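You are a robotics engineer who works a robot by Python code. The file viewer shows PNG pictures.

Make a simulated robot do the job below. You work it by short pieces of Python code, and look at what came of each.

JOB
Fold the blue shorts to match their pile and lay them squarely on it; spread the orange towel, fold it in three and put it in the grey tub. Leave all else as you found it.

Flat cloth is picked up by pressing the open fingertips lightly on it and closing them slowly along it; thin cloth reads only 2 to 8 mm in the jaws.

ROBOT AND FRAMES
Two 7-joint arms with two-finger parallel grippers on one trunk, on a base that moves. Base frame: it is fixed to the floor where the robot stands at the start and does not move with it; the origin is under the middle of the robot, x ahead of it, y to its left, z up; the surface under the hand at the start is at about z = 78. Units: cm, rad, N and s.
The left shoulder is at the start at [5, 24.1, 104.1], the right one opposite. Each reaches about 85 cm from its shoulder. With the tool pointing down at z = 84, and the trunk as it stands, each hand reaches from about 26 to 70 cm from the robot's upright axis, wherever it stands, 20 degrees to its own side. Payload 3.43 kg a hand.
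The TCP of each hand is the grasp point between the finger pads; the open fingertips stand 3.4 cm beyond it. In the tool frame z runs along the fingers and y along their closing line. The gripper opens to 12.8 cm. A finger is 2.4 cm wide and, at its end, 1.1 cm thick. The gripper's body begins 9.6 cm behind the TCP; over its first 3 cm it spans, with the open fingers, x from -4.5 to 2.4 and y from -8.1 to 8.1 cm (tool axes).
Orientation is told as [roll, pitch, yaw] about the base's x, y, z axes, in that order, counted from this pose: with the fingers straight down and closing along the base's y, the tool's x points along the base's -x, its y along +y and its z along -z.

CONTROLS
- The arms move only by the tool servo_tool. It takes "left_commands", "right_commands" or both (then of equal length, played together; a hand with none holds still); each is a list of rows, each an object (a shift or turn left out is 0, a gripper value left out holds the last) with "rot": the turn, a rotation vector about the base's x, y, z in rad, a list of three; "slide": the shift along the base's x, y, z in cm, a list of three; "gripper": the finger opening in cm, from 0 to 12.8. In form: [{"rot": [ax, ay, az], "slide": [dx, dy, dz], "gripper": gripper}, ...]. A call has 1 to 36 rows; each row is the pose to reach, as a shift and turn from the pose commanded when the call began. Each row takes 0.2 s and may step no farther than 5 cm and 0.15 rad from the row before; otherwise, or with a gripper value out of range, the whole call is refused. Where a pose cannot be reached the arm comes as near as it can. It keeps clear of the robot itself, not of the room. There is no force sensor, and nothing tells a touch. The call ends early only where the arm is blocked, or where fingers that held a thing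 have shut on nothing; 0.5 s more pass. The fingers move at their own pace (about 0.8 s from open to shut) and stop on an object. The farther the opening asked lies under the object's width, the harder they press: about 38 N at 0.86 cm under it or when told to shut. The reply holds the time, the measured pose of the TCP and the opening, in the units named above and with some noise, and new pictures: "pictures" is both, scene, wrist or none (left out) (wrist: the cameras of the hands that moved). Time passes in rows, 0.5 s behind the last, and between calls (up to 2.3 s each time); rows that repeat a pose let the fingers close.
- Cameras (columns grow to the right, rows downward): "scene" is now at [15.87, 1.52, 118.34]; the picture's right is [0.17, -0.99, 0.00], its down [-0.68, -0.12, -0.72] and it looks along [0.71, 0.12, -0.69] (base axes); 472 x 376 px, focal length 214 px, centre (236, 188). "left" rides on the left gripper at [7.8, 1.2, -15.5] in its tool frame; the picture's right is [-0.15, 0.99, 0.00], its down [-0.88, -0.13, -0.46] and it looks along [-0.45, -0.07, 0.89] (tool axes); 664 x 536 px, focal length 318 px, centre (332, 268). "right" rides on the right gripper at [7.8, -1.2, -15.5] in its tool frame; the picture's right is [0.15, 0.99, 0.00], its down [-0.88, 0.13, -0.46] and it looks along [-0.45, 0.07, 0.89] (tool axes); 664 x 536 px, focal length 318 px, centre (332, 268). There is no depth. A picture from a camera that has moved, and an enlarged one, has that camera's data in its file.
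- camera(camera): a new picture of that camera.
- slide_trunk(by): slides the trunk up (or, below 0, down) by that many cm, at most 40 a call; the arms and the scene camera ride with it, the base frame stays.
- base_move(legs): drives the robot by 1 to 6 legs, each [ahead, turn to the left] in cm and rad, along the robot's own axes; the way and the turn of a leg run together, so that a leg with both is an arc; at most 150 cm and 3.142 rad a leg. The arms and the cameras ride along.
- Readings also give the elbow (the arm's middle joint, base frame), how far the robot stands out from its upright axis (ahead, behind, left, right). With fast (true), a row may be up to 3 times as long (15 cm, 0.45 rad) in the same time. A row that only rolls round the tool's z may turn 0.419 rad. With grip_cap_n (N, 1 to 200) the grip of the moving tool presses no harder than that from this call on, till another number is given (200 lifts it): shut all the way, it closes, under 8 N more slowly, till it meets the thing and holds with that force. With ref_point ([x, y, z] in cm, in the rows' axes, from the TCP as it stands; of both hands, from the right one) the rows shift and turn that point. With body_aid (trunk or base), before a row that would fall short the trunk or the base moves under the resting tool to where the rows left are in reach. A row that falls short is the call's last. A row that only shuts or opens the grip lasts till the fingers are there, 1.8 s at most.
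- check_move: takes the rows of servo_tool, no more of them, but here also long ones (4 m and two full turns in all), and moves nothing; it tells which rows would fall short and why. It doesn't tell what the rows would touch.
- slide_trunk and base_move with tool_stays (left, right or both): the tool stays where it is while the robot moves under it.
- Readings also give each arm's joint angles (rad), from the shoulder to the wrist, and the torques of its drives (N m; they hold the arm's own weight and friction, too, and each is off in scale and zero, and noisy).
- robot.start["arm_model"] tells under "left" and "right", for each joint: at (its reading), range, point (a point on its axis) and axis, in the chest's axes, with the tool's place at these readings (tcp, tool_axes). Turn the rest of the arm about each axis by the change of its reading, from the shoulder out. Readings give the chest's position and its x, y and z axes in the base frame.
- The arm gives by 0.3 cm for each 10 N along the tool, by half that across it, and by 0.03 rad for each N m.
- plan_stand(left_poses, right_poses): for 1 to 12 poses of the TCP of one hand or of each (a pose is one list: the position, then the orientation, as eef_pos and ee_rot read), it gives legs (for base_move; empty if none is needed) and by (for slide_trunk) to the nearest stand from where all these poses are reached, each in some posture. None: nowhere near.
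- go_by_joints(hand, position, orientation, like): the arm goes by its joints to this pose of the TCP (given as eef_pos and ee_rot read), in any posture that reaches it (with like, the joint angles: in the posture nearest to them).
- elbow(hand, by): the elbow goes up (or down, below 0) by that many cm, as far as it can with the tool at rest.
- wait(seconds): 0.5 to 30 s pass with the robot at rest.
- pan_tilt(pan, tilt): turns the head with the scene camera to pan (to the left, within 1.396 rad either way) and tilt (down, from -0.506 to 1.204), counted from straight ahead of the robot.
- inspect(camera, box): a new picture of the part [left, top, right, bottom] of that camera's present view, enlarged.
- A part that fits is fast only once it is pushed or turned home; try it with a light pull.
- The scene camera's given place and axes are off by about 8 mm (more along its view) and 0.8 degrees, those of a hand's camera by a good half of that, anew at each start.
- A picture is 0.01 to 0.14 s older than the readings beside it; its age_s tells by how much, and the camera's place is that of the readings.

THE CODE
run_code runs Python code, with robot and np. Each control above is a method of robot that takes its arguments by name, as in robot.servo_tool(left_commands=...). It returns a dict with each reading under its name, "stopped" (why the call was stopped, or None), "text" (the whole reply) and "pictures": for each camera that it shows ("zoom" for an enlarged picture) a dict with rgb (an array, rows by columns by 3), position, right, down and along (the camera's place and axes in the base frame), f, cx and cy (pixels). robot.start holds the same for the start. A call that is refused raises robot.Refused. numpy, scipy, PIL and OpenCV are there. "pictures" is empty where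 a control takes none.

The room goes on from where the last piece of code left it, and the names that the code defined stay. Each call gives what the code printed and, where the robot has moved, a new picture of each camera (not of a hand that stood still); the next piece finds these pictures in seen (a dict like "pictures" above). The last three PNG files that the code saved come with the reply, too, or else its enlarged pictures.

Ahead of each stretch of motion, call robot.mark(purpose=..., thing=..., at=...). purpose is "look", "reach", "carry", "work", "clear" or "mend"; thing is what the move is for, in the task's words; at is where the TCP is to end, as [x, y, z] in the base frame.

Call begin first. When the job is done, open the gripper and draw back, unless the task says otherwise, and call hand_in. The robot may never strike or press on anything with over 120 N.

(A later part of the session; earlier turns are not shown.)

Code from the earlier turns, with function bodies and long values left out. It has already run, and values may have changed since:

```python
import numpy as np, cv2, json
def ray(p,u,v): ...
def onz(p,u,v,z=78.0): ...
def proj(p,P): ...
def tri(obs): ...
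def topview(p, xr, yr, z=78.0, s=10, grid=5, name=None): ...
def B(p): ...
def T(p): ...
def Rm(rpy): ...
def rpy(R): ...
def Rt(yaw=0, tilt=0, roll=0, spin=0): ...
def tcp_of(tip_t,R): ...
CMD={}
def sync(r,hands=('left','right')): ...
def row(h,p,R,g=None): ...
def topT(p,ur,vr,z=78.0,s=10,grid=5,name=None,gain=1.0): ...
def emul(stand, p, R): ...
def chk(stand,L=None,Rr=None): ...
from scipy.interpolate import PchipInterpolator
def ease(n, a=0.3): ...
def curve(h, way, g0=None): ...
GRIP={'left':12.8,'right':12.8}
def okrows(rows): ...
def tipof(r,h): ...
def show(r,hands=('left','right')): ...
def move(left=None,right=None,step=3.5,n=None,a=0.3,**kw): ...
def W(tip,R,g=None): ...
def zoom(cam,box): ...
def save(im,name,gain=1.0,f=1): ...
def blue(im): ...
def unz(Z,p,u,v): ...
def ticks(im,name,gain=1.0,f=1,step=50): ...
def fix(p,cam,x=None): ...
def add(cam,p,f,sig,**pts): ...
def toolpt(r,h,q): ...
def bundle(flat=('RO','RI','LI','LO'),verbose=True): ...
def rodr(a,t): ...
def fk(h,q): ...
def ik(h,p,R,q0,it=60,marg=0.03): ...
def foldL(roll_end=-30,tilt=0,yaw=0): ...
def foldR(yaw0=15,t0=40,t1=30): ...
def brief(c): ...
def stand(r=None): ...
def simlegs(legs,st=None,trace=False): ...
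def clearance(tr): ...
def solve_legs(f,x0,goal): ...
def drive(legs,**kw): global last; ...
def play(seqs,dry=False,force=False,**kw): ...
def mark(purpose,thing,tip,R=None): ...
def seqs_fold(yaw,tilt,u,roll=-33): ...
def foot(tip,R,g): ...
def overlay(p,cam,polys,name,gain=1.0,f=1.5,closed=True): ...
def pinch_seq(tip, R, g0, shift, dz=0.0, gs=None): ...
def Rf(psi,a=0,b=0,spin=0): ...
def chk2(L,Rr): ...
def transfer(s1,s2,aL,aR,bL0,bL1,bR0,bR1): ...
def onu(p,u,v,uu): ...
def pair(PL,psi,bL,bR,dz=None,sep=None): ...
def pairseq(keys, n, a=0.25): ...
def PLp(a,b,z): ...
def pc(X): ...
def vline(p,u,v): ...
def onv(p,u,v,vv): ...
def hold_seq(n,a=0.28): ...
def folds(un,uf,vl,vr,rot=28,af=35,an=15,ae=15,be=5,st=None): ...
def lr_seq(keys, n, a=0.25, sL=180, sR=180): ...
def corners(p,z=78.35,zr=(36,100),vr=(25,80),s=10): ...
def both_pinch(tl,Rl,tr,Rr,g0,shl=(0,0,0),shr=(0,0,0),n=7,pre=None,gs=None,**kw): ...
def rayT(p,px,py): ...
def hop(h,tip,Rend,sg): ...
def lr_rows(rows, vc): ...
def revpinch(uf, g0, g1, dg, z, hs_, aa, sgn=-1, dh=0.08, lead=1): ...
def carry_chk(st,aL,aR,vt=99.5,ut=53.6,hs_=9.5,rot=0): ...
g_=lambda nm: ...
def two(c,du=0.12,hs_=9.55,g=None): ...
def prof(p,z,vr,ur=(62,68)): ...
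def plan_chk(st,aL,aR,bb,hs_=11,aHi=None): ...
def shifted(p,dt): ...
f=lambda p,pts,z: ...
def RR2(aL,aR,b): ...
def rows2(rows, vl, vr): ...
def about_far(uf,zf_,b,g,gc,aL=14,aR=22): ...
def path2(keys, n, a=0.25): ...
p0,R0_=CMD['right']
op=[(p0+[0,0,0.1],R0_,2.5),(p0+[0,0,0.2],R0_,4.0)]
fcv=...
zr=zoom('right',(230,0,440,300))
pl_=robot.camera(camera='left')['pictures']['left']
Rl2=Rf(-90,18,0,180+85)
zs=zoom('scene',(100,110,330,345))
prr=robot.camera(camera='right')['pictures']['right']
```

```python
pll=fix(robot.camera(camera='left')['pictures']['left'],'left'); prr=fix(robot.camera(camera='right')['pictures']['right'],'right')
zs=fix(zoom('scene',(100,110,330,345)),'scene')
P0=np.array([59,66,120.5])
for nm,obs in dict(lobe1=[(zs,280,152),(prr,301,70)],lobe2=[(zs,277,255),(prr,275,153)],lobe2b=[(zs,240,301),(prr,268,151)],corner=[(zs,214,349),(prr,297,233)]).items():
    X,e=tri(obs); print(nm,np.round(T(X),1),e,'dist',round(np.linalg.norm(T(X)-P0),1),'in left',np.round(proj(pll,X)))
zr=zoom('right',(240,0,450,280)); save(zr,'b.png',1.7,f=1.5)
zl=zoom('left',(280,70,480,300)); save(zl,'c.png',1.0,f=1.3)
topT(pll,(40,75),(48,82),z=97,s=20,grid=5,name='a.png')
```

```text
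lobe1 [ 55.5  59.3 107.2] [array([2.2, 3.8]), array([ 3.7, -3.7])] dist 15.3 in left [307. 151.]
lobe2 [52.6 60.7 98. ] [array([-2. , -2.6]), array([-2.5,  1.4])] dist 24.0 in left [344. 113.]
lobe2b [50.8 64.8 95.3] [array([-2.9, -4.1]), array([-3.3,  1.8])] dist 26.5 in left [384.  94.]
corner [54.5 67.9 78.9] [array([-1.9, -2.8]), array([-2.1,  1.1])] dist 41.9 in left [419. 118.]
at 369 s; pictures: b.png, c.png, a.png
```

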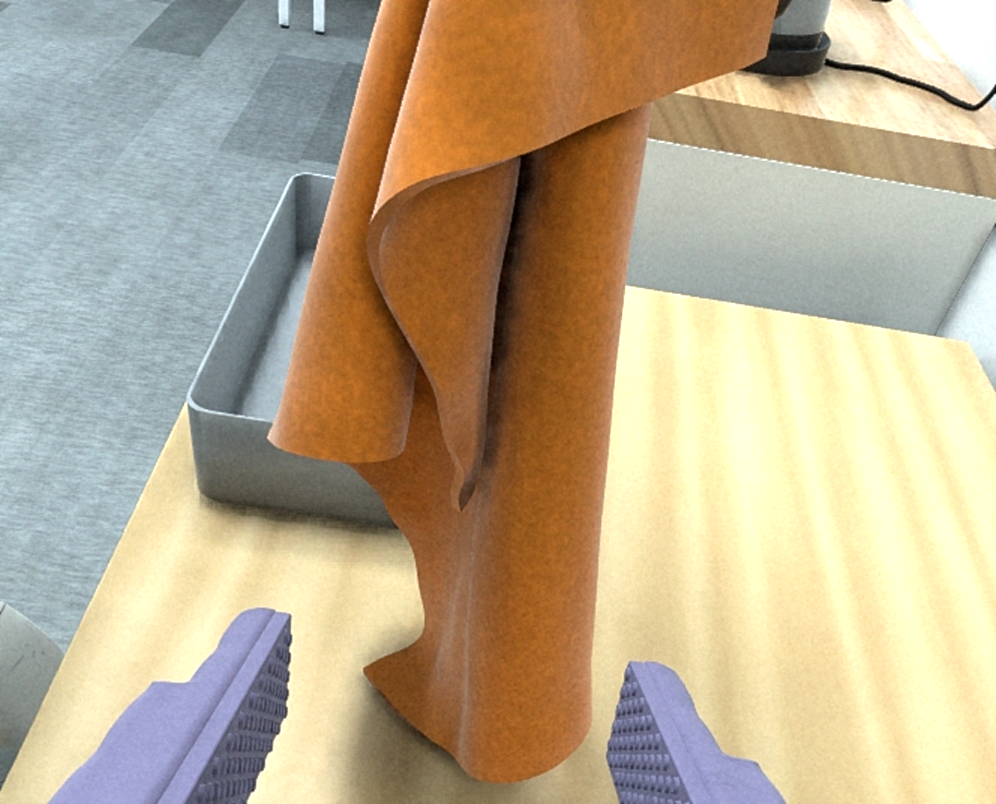

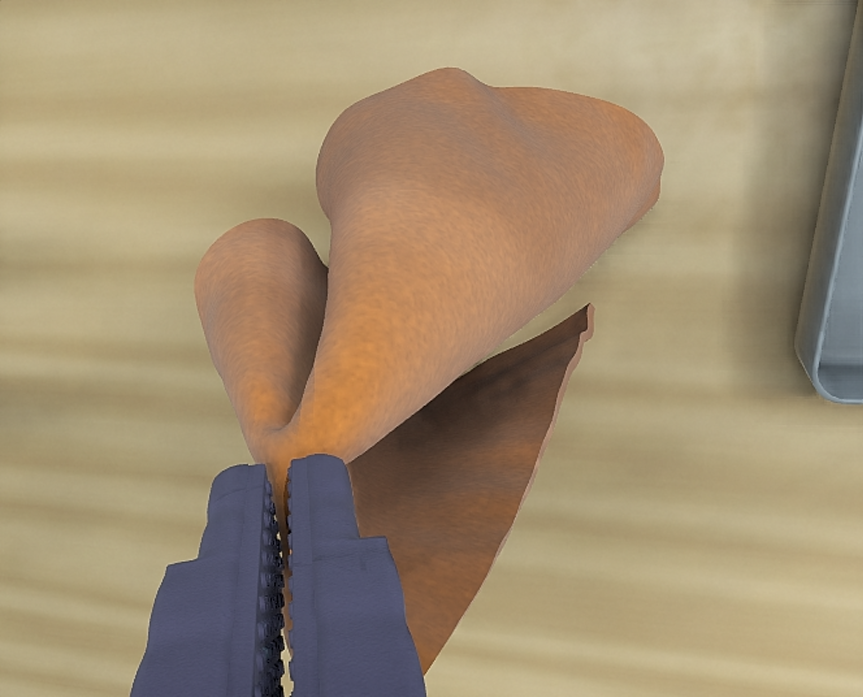

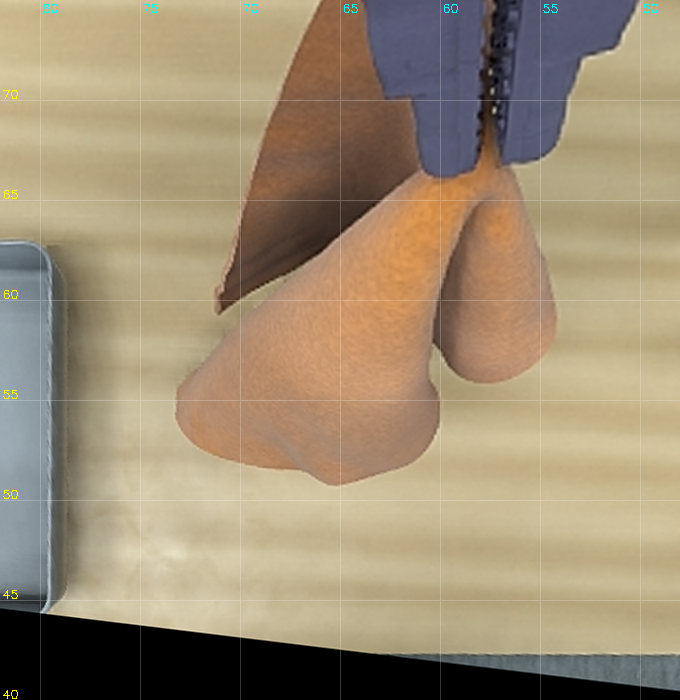

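```python
Rg=Rf(90,75,0,180)
mark('mend','orange towel: second grip on its side fold',[53.6,63.3,99.2],Rg)
r=move(right=[W([54.3,52,100.6],Rf(90,72,0,180),6.2),W([53.6,58.3,100.3],Rg,6.2)],n=7,a=0.3,pictures='both')
save(zoom('right',(200,40,470,330)),'b.png',1.7,f=1.3)
save(zoom('scene',(170,170,330,320)),'a.png',1.5,f=1.6)
pll=fix(robot.camera(camera='left')['pictures']['left'],'left'); topT(pll,(42,70),(48,76),z=99.5,s=24,grid=5,name='c.png')
```

```text
right tip(T) [ 53.6   58.31 100.27] err [-0.    0.01 -0.04] rerr 0.002 gap 6.12 q [1.52, 1.445, -1.62, 2.128, -0.326, 0.887, -1.461] tau [6.96, 0.95, 7.14, 0.27, 0.73, -0.28, 0.11] elb [ 29.  15. 110.]
t 370.9 chest z 110.11 {}
at 372 s; pictures: scene, right, b.png, a.png, c.png
```

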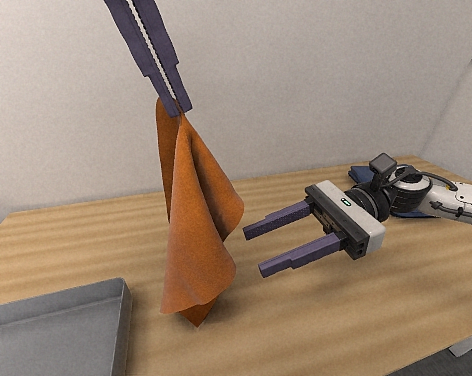

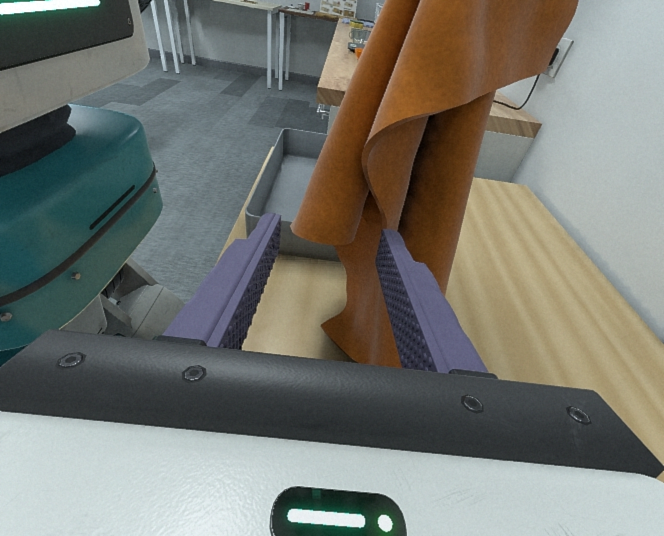

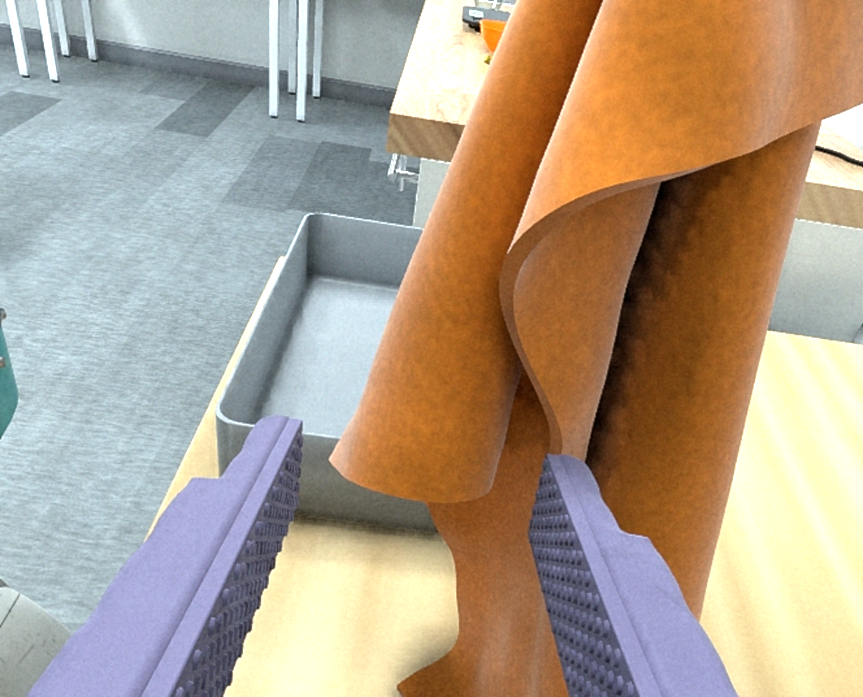

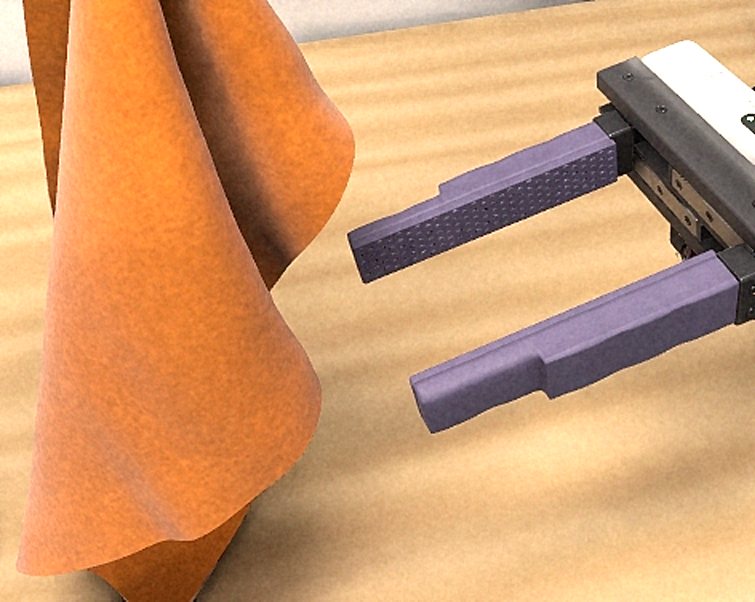

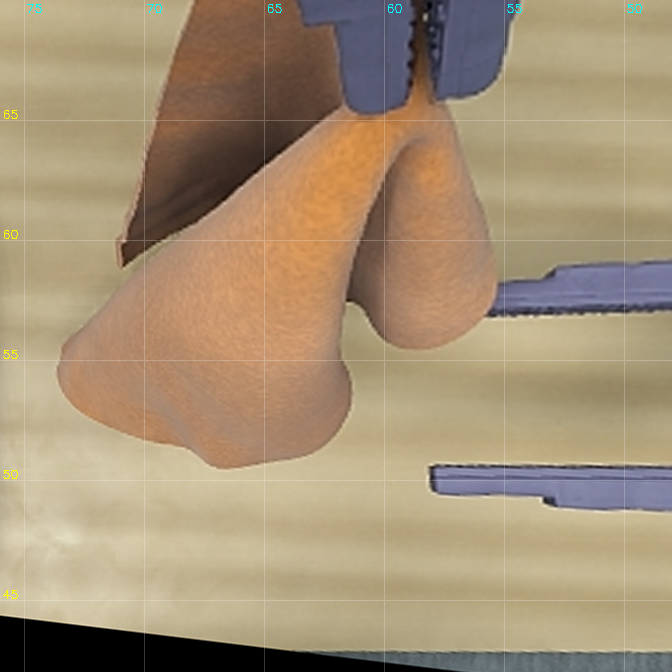

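```python
prr=fix(robot.camera(camera='right')['pictures']['right'],'right')
pl0=robot.camera(camera='left')['pictures']['left']; pll=fix(pl0,'left')
for nm,obs in dict(tip=[(pll,348,121),(prr,330,245)],kink=[(pll,393,91),(prr,293,228)]).items():
    X,e=tri(obs); print(nm,np.round(T(X),1),e,round(np.linalg.norm(T(X)-P0),1))
for x,y in ((293,228),(305,239),(325,245),(345,245),(354,240)):
    print([np.round(onv(prr,x,y,vv),1).tolist() for vv in (61,62.5,64)])
```

```text
tip [53.7 61.1 97.9] [array([0., 2.]), array([-3. , -0.3])] 23.7
kink [50.7 65.9 95.5] [array([0.1, 0.2]), array([-0.3, -0.1])] 26.3
[[51.2, 61.0, 99.1], [51.0, 62.5, 98.0], [50.9, 64.0, 96.9]]
[[52.1, 61.0, 98.2], [52.0, 62.5, 97.1], [51.9, 64.0, 95.9]]
[[53.6, 61.0, 97.9], [53.6, 62.5, 96.8], [53.7, 64.0, 95.6]]
[[55.0, 61.0, 98.2], [55.2, 62.5, 97.0], [55.3, 64.0, 95.9]]
[[55.6, 61.0, 98.7], [55.8, 62.5, 97.6], [56.0, 64.0, 96.5]]
at 372 s; pictures: none, as the robot has not moved
```

```python
tg=np.array([53.5,64.9,99.2])
seq=[(tcp_of(t,Rg),Rg,g) for t,g in (([53.55,59.3,100.3],6.2),([53.5,61.2,100.1],6.2),([53.5,63.2,99.65],6.2),([53.5,64.5,99.3],6.0),([53.5,64.8,99.22],4.5),([53.5,64.9,99.2],3.0),([53.55,64.9,99.2],1.5),([53.6,64.9,99.2],0),([53.6,64.9,99.2],0))]
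r=play({'right':seq},pictures='both')
save(zoom('scene',(140,150,330,330)),'a.png',1.5,f=1.6)
```

```text
right tip(T) [53.59 64.94 99.17] err [-0.    0.04 -0.04] rerr 0.004 gap 0.7 q [1.518, 1.279, -1.663, 2.197, -0.386, 0.654, -1.401] tau [8.92, 0.66, 7.5, 1.0, 0.63, -0.4, 0.1] elb [ 34.  16. 109.]
t 379.0 chest z 110.22 {}
at 379 s; pictures: scene, right, a.png
```

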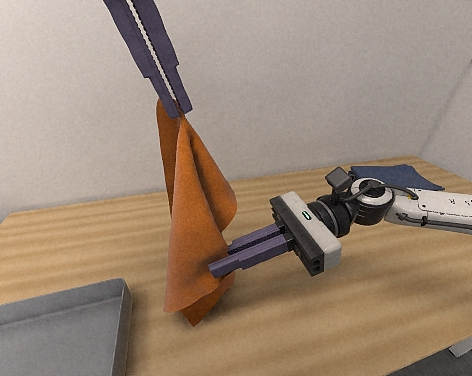

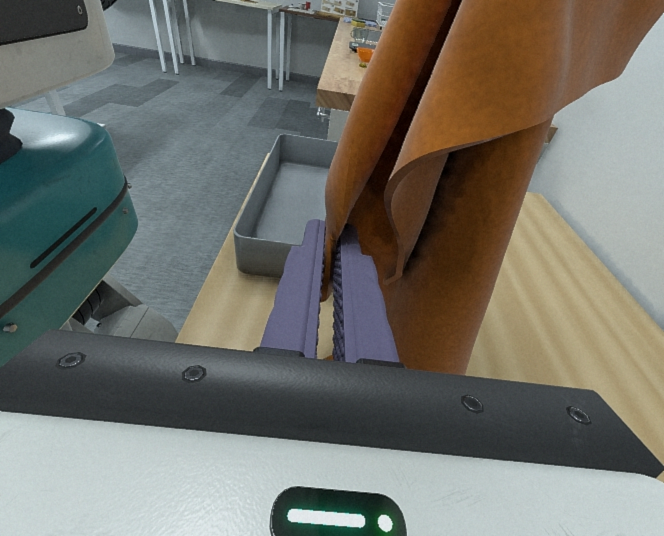

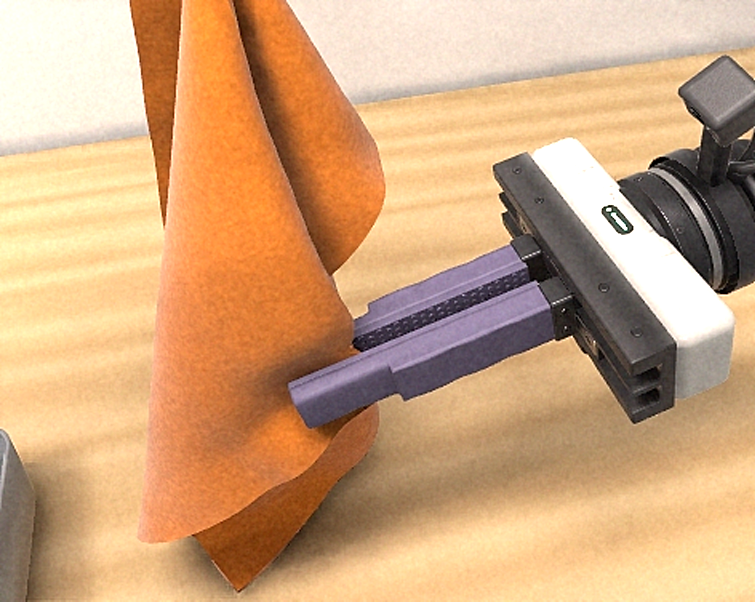

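```python
n=18; seq={'left':[],'right':[]}
for t in ease(n,0.3):
    th=np.radians(3+87*t); du=-5.4*(1-t); rad=np.sqrt((22.0-0.9*min(1,3*t))**2-du**2)
    pl_=np.array([59+0*t,66,120.5-1.5*t]); Rl=Rf(-90,18+2*t,0,265-85*t)
    pr_=pl_+[du,-rad*np.sin(th),-rad*np.cos(th)]; Rr=Rf(90,75-48*t,0,180)
    seq['left'].append((tcp_of(pl_,Rl),Rl,None)); seq['right'].append((tcp_of(pr_,Rr),Rr,None))
print([okrows([row(h,p,R) for p,R,g in seq[h]]) for h in seq],np.round(pr_,1))
mark('mend','orange towel: open it out between both hands',pr_,Rr)
r=play(seq,pictures='both')
save(zoom('scene',(110,90,390,345)),'a.png',1.4,f=2)
```

```text
[True, True] [ 59.   44.9 119. ]
left tip(T) [ 58.96  65.95 119.04] err [-0.05 -0.05  0.04] rerr 0.004 gap 0.38 q [2.508, 0.204, -1.861, 1.189, -0.504, 1.56, -0.569] tau [12.98, 2.05, 3.18, -5.27, 0.06, -0.18, -0.07] elb [ 42.  98. 134.]
right tip(T) [ 58.98  44.92 118.99] err [-0.    0.02 -0.01] rerr 0.005 gap 0.72 q [2.276, 0.913, -1.508, 1.34, -0.799, 1.962, -0.78] tau [12.21, -3.78, 6.5, -3.11, 0.35, -0.39, 0.06] elb [ 39.  22. 123.]
t 383.1 chest z 110.02 {}
at 383 s; pictures: scene, right, left, a.png
```

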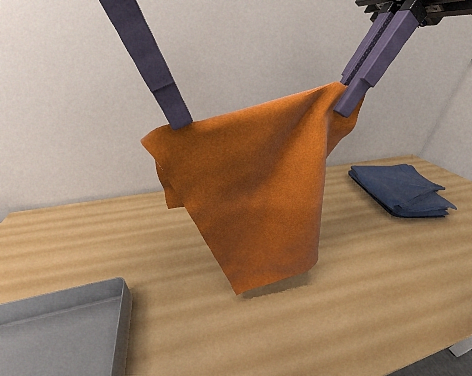

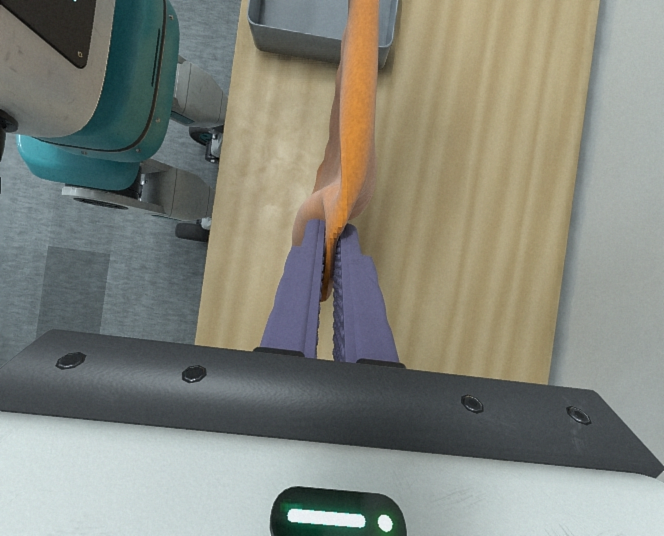

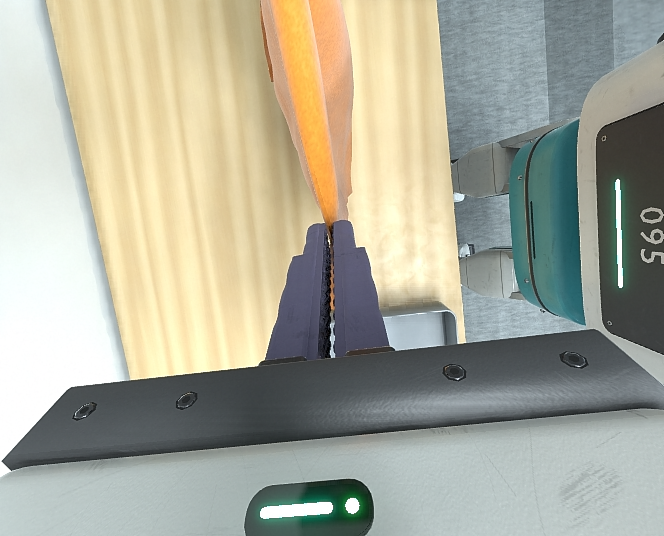

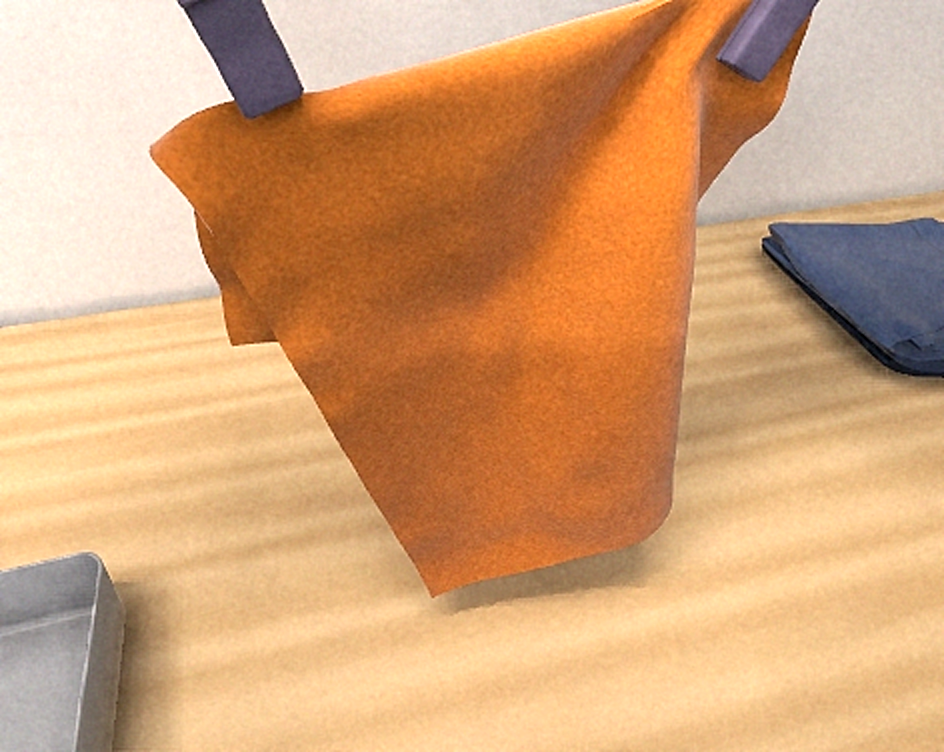

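```python
zs=fix(zoom('scene',(110,90,390,345)),'scene')
for nm,(x,y) in dict(Ltop=(152,150),Lmid=(277,342),Lbot=(433,597),hem=(640,545),fold=(672,505),foldmid=(692,250),shortL=(232,345),shortR=(778,112)).items():
    print(nm,[np.round(onu(zs,x/2,y/2,uu),1).tolist() for uu in (57,59,61)])
print('shadow',[np.round(T(onz(zs,x/2,y/2,78)),1).tolist() for x,y in ((445,605),(650,570))])
```

```text
Ltop [[57.0, 70.6, 117.7], [59.0, 70.9, 116.9], [61.0, 71.2, 116.2]]
Lmid [[57.0, 67.4, 108.2], [59.0, 67.4, 106.6], [61.0, 67.4, 105.0]]
Lbot [[57.0, 59.5, 83.2], [59.0, 58.8, 79.5], [61.0, 58.2, 75.8]]
hem [[57.0, 42.6, 82.4], [59.0, 40.5, 78.6], [61.0, 38.4, 74.8]]
fold [[57.0, 40.8, 86.7], [59.0, 38.6, 83.3], [61.0, 36.3, 79.9]]
foldmid [[57.0, 45.8, 109.7], [59.0, 43.9, 108.2], [61.0, 42.1, 106.8]]
shortL [[57.0, 69.3, 108.4], [59.0, 69.5, 106.9], [61.0, 69.7, 105.3]]
shortR [[57.0, 43.1, 116.8], [59.0, 41.0, 116.0], [61.0, 39.0, 115.2]]
shadow [[58.9, 57.8, 78.0], [57.1, 40.6, 78.0]]
at 386 s; pictures: 686_zoom.png
```

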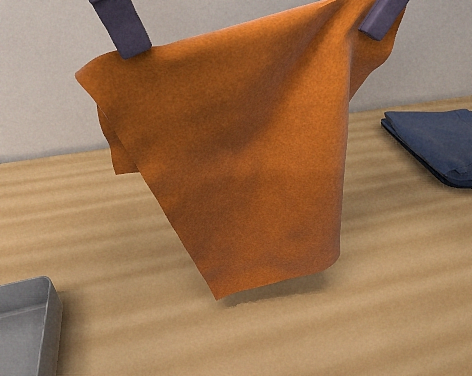

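```python
mark('mend','orange towel: level the hanging sheet',[55,46.0,114.6],Rf(90,42,0,180))
r=move(left=[W([55,66,121],Rf(-90,18,-5,180))],right=[W([55,46.0,114.6],Rf(90,42,5,180))],n=7,a=0.35,pictures='both')
zs=zoom('scene',(90,70,400,376)); save(zs,'a.png',1.4,f=2)
```

```text
left tip(T) [ 55.03  66.02 120.97] err [ 0.03  0.02 -0.03] rerr 0.003 gap 0.38 q [2.534, 0.178, -1.82, 1.145, -0.433, 1.682, -0.499] tau [12.63, 1.79, 3.27, -5.16, 0.45, -0.21, -0.04] elb [ 41.  97. 135.]
right tip(T) [ 54.99  46.03 114.6 ] err [-0.02  0.03  0.  ] rerr 0.004 gap 0.7 q [2.133, 1.19, -1.477, 1.621, -0.625, 1.756, -0.744] tau [9.71, -3.72, 6.84, -2.69, 0.53, -0.59, 0.08] elb [ 35.  17. 117.]
t 387.6 chest z 110.02 {}
at 388 s; pictures: scene, right, left, a.png
```

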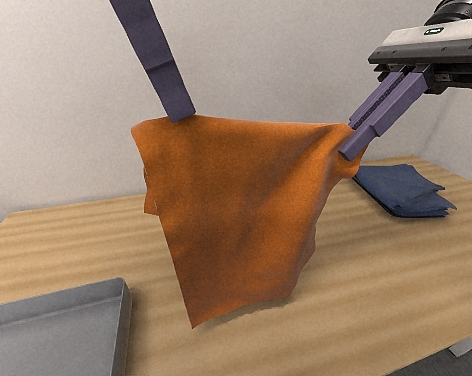

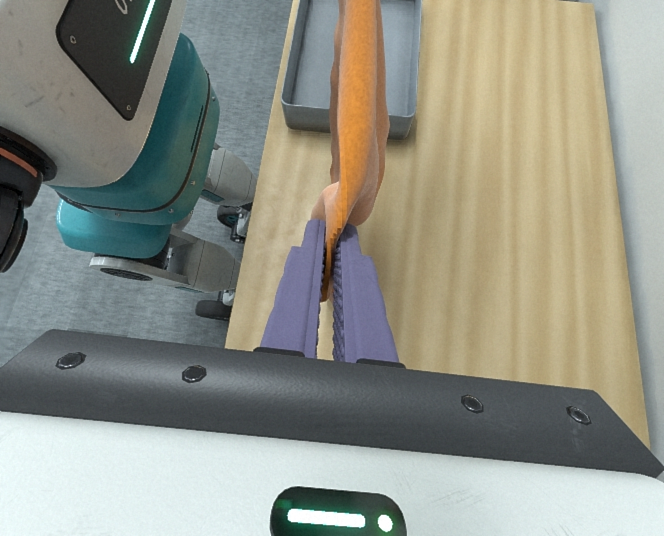

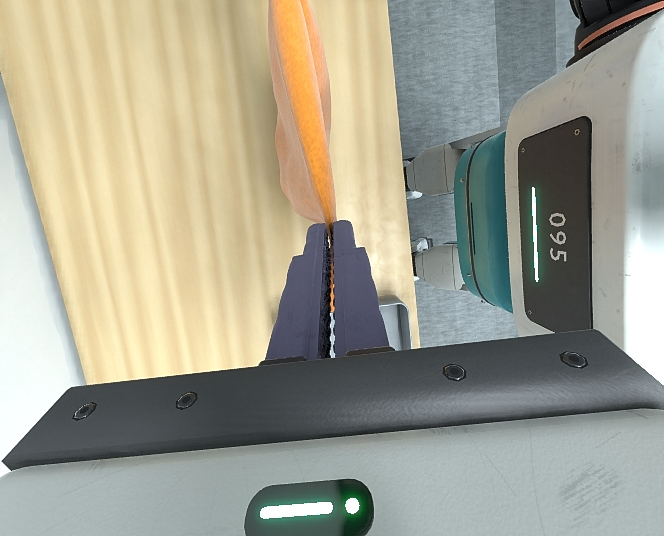

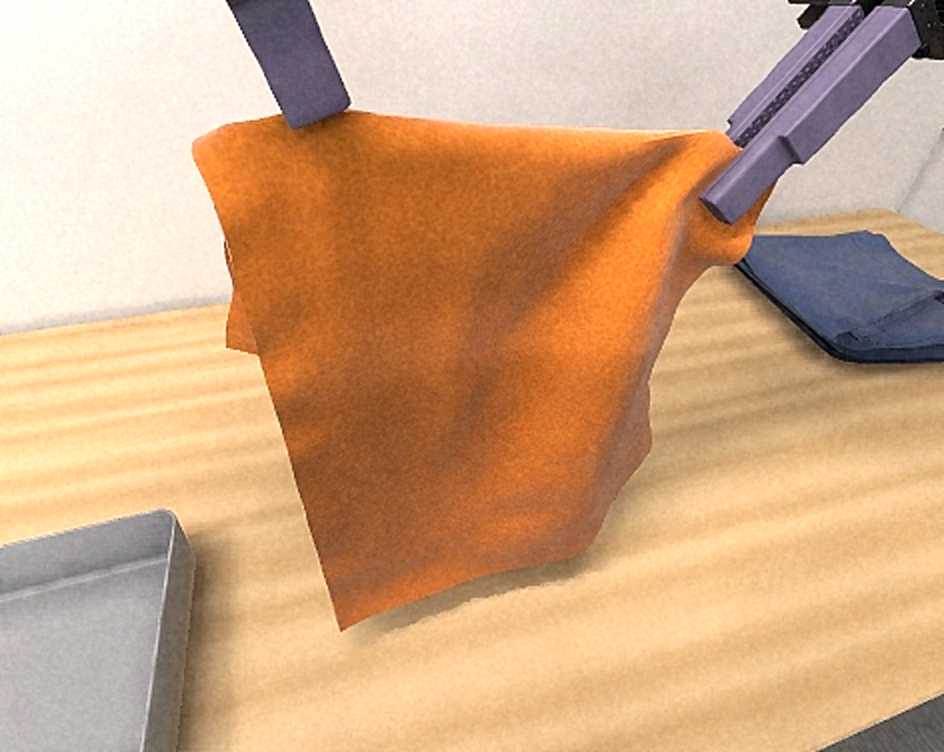

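```python
zs=fix(zs,'scene')
for nm,(x,y) in dict(Ltop=(192,150),Lmid=(258,355),Lbot=(341,630),hem=(480,578),hemR=(588,550),R1=(610,500),R2=(650,445),R3=(680,300),R4=(750,255)).items():
    print(nm,[np.round(onu(zs,x/2,y/2,uu),1).tolist() for uu in (53,55,57,59)])
def plan_chk2(aL,aR,hs_=11.5):
    out=[]
    for sg,aa in ((1,aL),(-1,aR)):
        P=[((58,116),aa,0,60),((50,116),aa,0,100.3),((45,111),aa,0,100.3),((52,103),aa,0,100.3),((60,95),aa,0,100.3),((55,88),aa,12,100.3),((49,81),aa,25,100.3)]
        out.append([(None,[u,v+sg*hs_,z],Rf(-90*sg,a_,b_*sg,180)) for (u,z),a_,b_,v in P])
    return brief(chk2(*out))
for aL,aR in ((14,14),(14,22),(14,28)): print(aL,aR,plan_chk2(aL,aR))
```

```text
Ltop [[53.0, 70.7, 120.1], [55.0, 71.0, 119.5], [57.0, 71.4, 118.8], [59.0, 71.7, 118.2]]
Lmid [[53.0, 70.2, 110.7], [55.0, 70.5, 109.1], [57.0, 70.8, 107.5], [59.0, 71.1, 105.8]]
Lbot [[53.0, 69.3, 83.5], [55.0, 69.5, 79.0], [57.0, 69.7, 74.6], [59.0, 69.9, 70.2]]
hem [[53.0, 58.4, 85.0], [55.0, 57.5, 80.8], [57.0, 56.6, 76.5], [59.0, 55.7, 72.2]]
hemR [[53.0, 48.9, 84.3], [55.0, 47.0, 80.0], [57.0, 45.1, 75.6], [59.0, 43.2, 71.3]]
R1 [[53.0, 48.3, 91.0], [55.0, 46.3, 87.3], [57.0, 44.3, 83.6], [59.0, 42.4, 80.0]]
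R2 [[53.0, 46.3, 96.6], [55.0, 44.1, 93.5], [57.0, 41.9, 90.5], [59.0, 39.8, 87.4]]
R3 [[53.0, 47.7, 109.5], [55.0, 45.7, 107.7], [57.0, 43.7, 106.0], [59.0, 41.7, 104.2]]
R4 [[53.0, 43.9, 111.8], [55.0, 41.5, 110.3], [57.0, 39.1, 108.8], [59.0, 36.6, 107.3]]
14 14 L:row 2, 3, 4|row 2: joint 1, 6 at its end (1 is at the shoulder|6.4 R:row 6|row 6: the arm would meet the robot's body|0.8
14 22 L:row 2, 3, 4|row 2: joint 1, 6 at its end (1 is at the shoulder|6.4
14 28 L:row 2, 3, 4|row 2: joint 1, 6 at its end (1 is at the shoulder|6.4
at 390 s; pictures: scene
```

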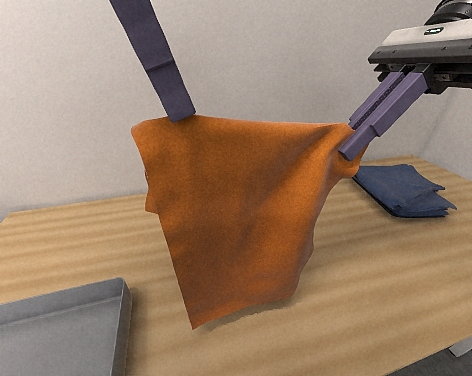

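```python
def path3(KL,KR,n,a=0.25):
    # rows: u, v, z, a, b ; both hands run through their keys together
    KL=np.array(KL,float); KR=np.array(KR,float)
    d=np.maximum(np.maximum(np.linalg.norm(np.diff(KL[:,:3],axis=0),axis=1),np.linalg.norm(np.diff(KR[:,:3],axis=0),axis=1)),0.3)
    s_=np.concatenate([[0],np.cumsum(d)]); s_/=s_[-1]; fl=PchipInterpolator(s_,KL); fr=PchipInterpolator(s_,KR); out={'left':[],'right':[]}
    for t in ease(n,a):
        q=fl(t); R=Rf(-90,q[3],q[4],180); out['left'].append((tcp_of(q[:3],R),R,None))
        q=fr(t); R=Rf(90,q[3],-q[4],180); out['right'].append((tcp_of(q[:3],R),R,None))
    return out
s=path3([[55,66,121,18,-5],[80,66,120,20,30]],[[55,46,114.6,42,-5],[80,46,113.6,42,30]],15,0.45)
mark('mend','orange towel: lay it out on the table',[80,66,120],Rf(-90,20,30,180))
r=play(s,pictures='none')
KL=[[80,66,120,20,30],[77.5,66,117.3,20,29],[72,66,113.6,20,25],[60,66,102.5,18,14],[50,66,91.5,16,0],[45,66,84,14,-10],[44,66,81.3,14,-12]]
KR=[[80,46,113.6,42,30],[77.5,46,110.9,42,29],[72,46,107.2,42,25],[60,46,96.1,40,14],[50.5,46,85.8,36,0],[47.5,46,82.2,32,-10],[47,46,81.5,30,-12]]
s2=path3(KL,KR,24,0.2); play(s2,dry=True)
```

```text
left tip(T) [ 79.99  66.03 119.95] err [-0.    0.02 -0.05] rerr 0.004 gap 0.36 q [2.36, 0.045, -1.969, 0.824, -0.836, 1.267, -0.923] tau [17.73, 1.92, 3.01, -5.18, -0.2, -0.89, -0.01] elb [ 46.  93. 131.]
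right tip(T) [ 80.    46.01 113.55] err [-0.    0.02 -0.04] rerr 0.006 gap 0.7 q [1.957, 0.869, -1.501, 1.107, -0.913, 1.363, -1.436] tau [15.83, -2.11, 7.66, -0.24, 0.59, -1.05, 0.06] elb [ 43.  23. 118.]
t 393.5 chest z 110.0 {}
CHECK: OK
at 394 s; pictures: scene, right, left
```

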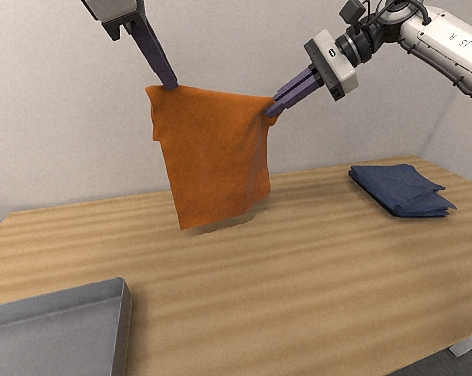

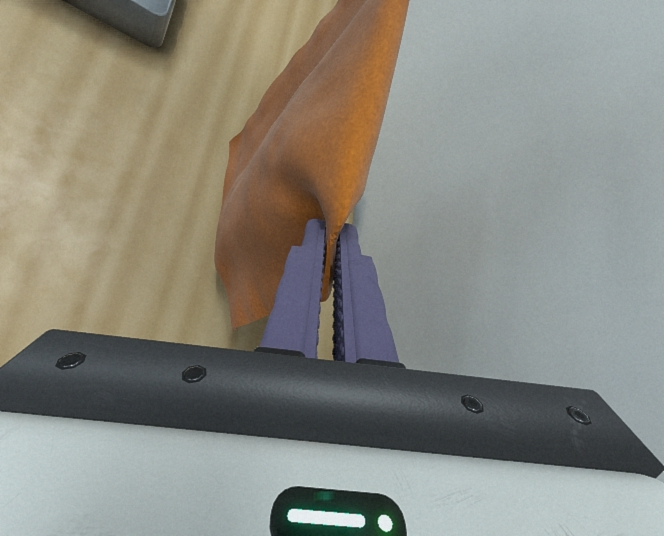

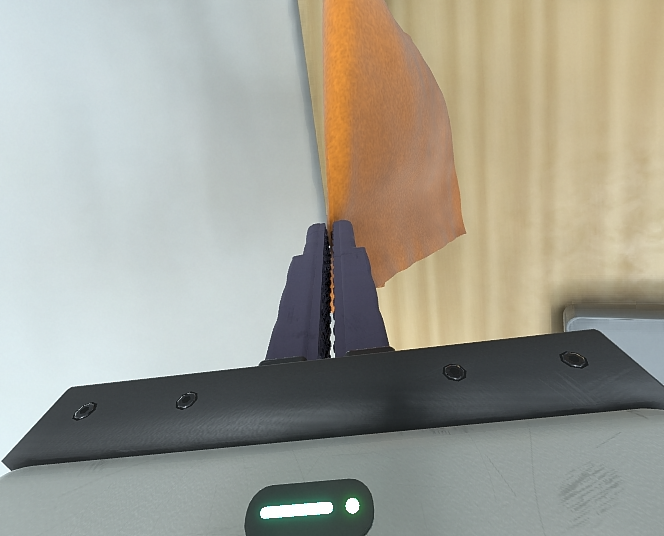

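```python
mark('mend','orange towel: lay it out on the table',[44,66,81.3],Rf(-90,14,-12,180))
r=play(s2,pictures='wrist')
r2=robot.pan_tilt(pan=-0.3,tilt=0.92)
psn=fix(r2['pictures']['scene'],'scene')
topT(psn,(35,90),(28,80),z=78.35,s=14,grid=5,name='b.png',gain=1.2)
save(zoom('scene',(130,110,390,330)),'a.png',1.3,f=2)
```

```text
left tip(T) [44.01 65.96 81.3 ] err [-0.   -0.04  0.  ] rerr 0.005 gap 0.34 q [2.199, 0.086, -2.234, 2.105, -0.846, 0.571, -0.168] tau [13.48, 1.51, 3.77, -1.73, 0.19, -0.24, -0.02] elb [ 49.  95. 127.]
right tip(T) [47.02 46.03 81.53] err [0.   0.02 0.03] rerr 0.006 gap 0.7 q [1.536, 1.482, -1.737, 2.182, -1.136, 1.234, -0.942] tau [5.82, 0.39, 6.78, 1.24, 0.5, -0.39, 0.13] elb [ 28.  15. 109.]
t 399.2 chest z 109.96 {}
at 400 s; pictures: scene, right, left, b.png, a.png
```

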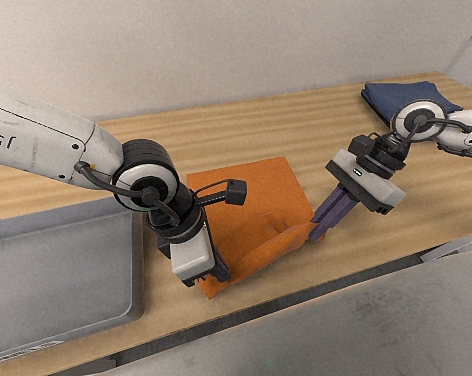

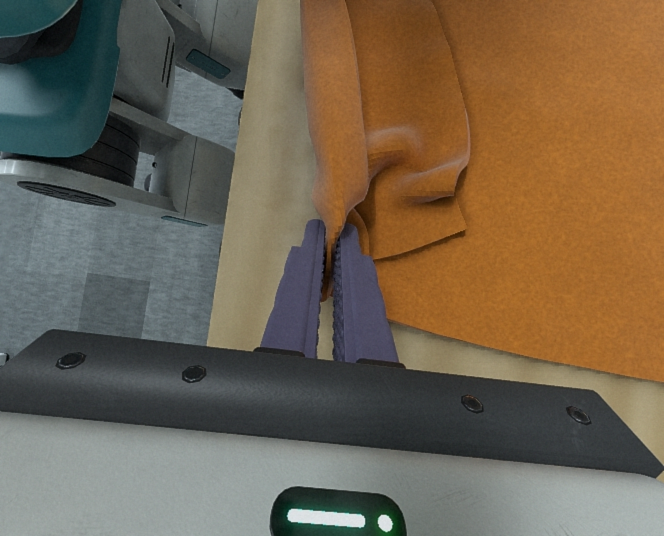

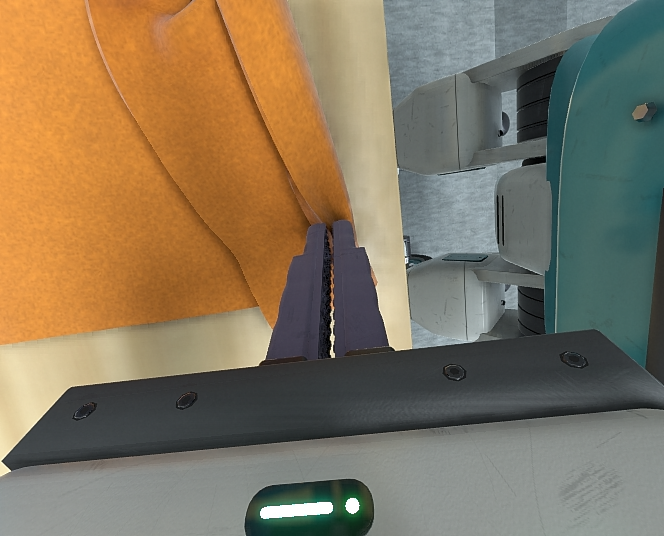

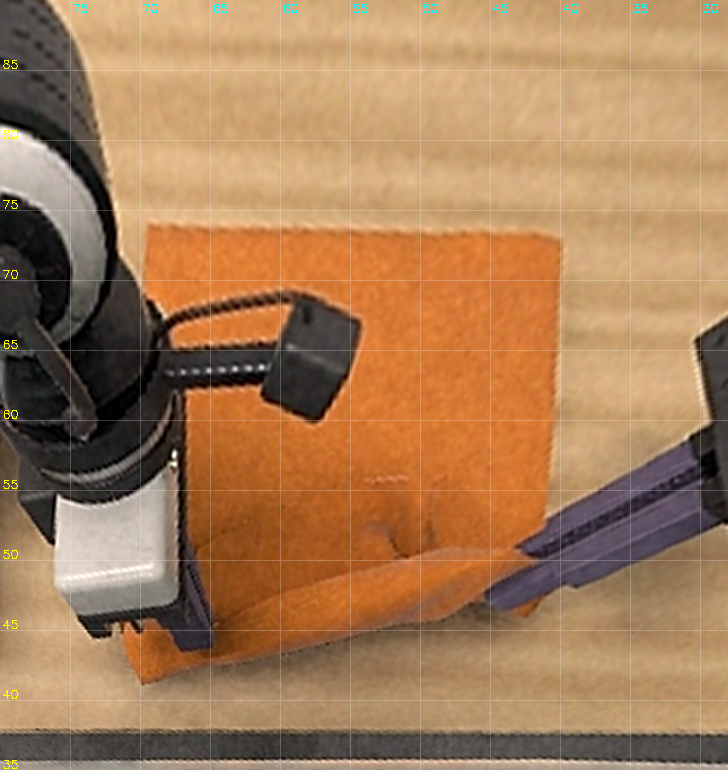

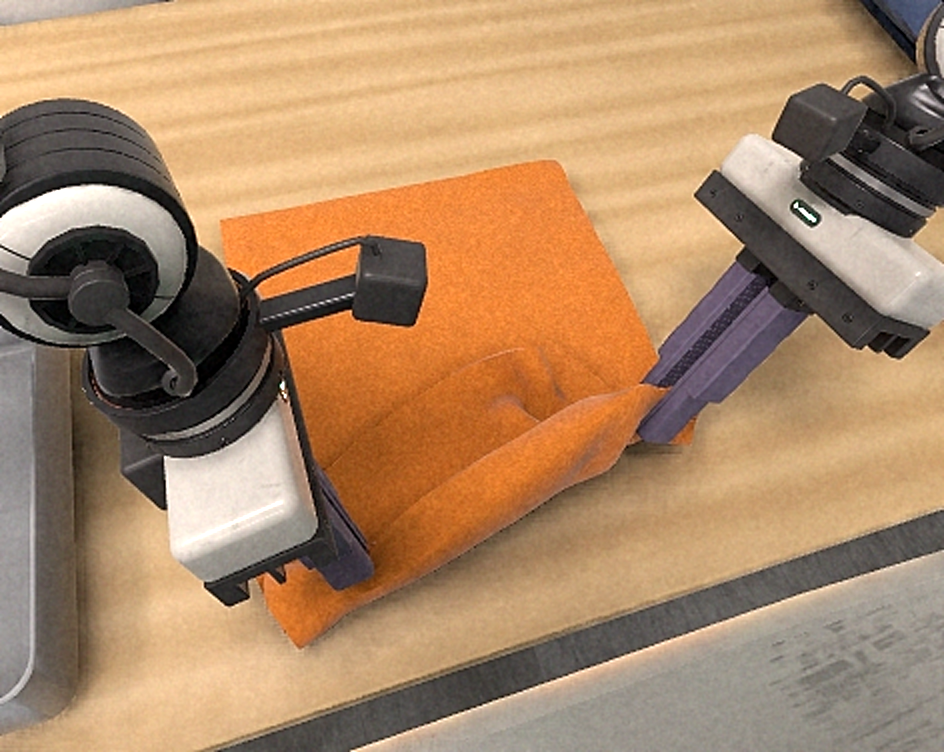

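```python
RLc=Rf(-90,16,0,180); RRc=Rf(90,22,0,180)
out={}
for h,way in (('left',[W([44.5,66.2,85],Rf(-90,14,-10,180),4.0),W([51,66.6,87],Rf(-90,15,-5,180),5.5),W([57.8,66.9,83.5],RLc,6.5)]),('right',[W([47.3,44.3,85.3],Rf(90,29,10,180),4.0),W([52,43.3,87],Rf(90,25,5,180),5.5),W([57.3,43.2,83.5],RRc,6.5)])):
    p0,R0_=CMD[h]; GRIP[h]=3.2; fcv,_=curve(h,way); GRIP[h]=0
    out[h]=[(p0+[0,0,0.1],R0_,2.0),(p0+[0,0,0.25],R0_,3.2)]+[fcv(x) for x in ease(10,0.3)]
mark('mend','orange towel: regrip on the line one third from its hem',[57.8,66.9,83.5],RLc)
r=play(out,pictures='both')
psn=fix(r['pictures']['scene'],'scene'); pl=fix(r['pictures']['left'],'left'); pr=fix(r['pictures']['right'],'right')
a_=topT(pl,(38,80),(35,78),z=78.35,s=14,grid=5); b_=topT(pr,(38,80),(35,78),z=78.35,s=14,grid=5,gain=1.3)
save(np.hstack([a_,b_]),'b.png'); print(corners(psn))
```

```text
left tip(T) [57.84 66.88 83.51] err [ 0.06 -0.03  0.01] rerr 0.007 gap 6.55 q [2.171, 0.182, -2.264, 1.859, -0.915, 0.681, -0.38] tau [15.33, 1.8, 4.26, -2.53, 0.03, -0.49, -0.02] elb [ 49.  98. 126.]
right tip(T) [57.3  43.21 83.5 ] err [ 0.01  0.01 -0.  ] rerr 0.003 gap 6.53 q [1.672, 1.323, -1.731, 2.007, -1.265, 1.269, -0.948] tau [9.24, -0.43, 7.94, 0.38, 0.31, -0.44, 0.13] elb [ 33.  16. 111.]
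t 403.4 chest z 109.95 {}
({'NL': array([38.4, 69.7]), 'NR': array([42. , 40.9]), 'FL': array([73.7, 67.4]), 'FR': array([72.7, 40.1])}, np.float64(940.4200000000001))
at 403 s; pictures: scene, right, left, b.png
```

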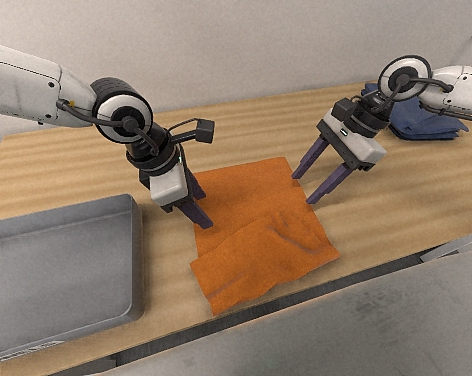

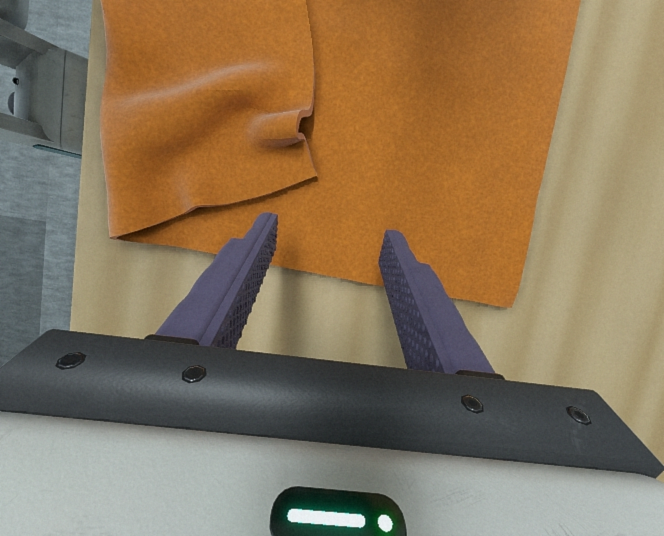

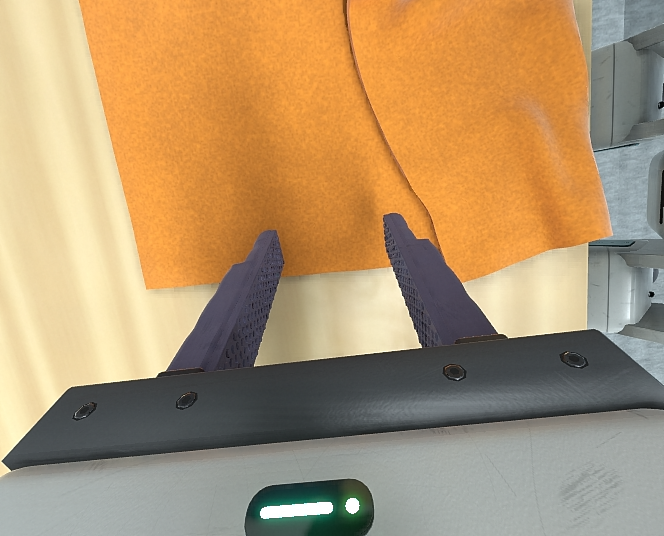

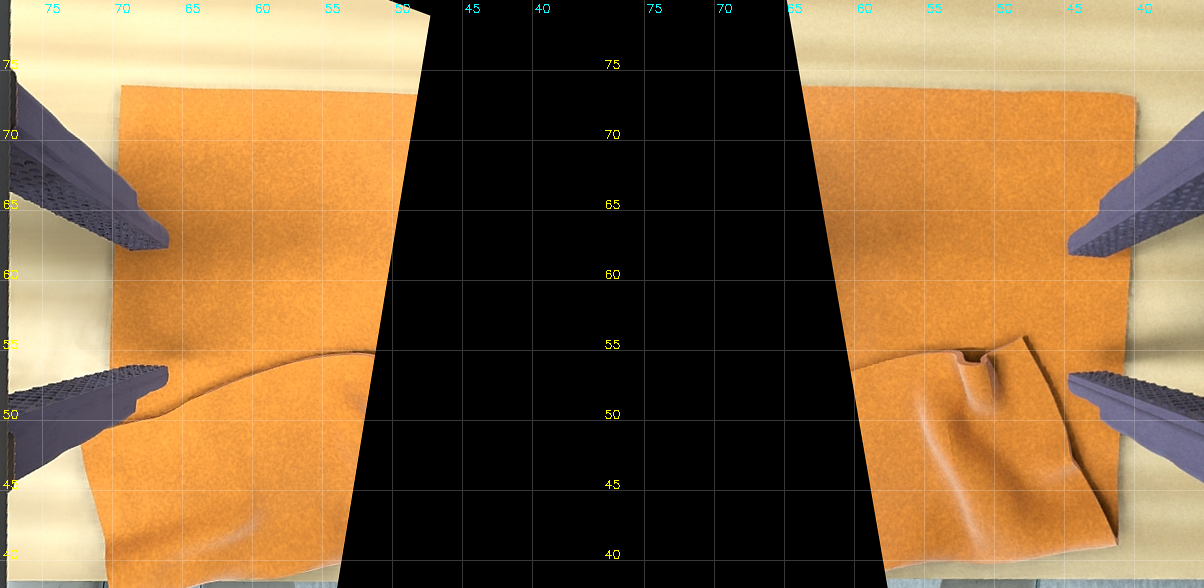

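```python
tLc=np.array([57.8,67.2,78.28]); tRc=np.array([57.3,43.2,78.4])
out={}
for h,t,R in (('left',tLc,RLc),('right',tRc,RRc)):
    fcv,_=curve(h,[W(t,R,6.5)])
    out[h]=[fcv(x) for x in ease(4,0.35)]+pinch_seq(t,R,6.5,(1.2,0,0),gs=[g for g in np.arange(6.5-0.55,1.6,-0.55)]+[1.1,0])
mark('reach','orange towel: the line one third from its hem',tLc+[1.2,0,0],RLc)
r=play(out,pictures='both')
```

```text
left tip(T) [58.86 67.12 78.63] err [-0.14 -0.07  0.34] rerr 0.004 gap 0.54 q [2.068, 0.141, -2.334, 1.812, -0.991, 0.588, -0.37] tau [13.37, 1.41, 1.51, -2.3, -0.67, 0.09, -0.08] elb [ 51.  96. 123.]
right tip(T) [58.48 43.33 78.83] err [-0.03  0.12  0.43] rerr 0.004 gap 0.61 q [1.56, 1.274, -1.763, 1.941, -1.319, 1.155, -0.995] tau [6.91, 0.12, 4.99, -1.63, -0.48, -0.12, 0.08] elb [ 34.  16. 109.]
t 406.5 chest z 109.95 {}
at 406 s; pictures: scene, right, left
```

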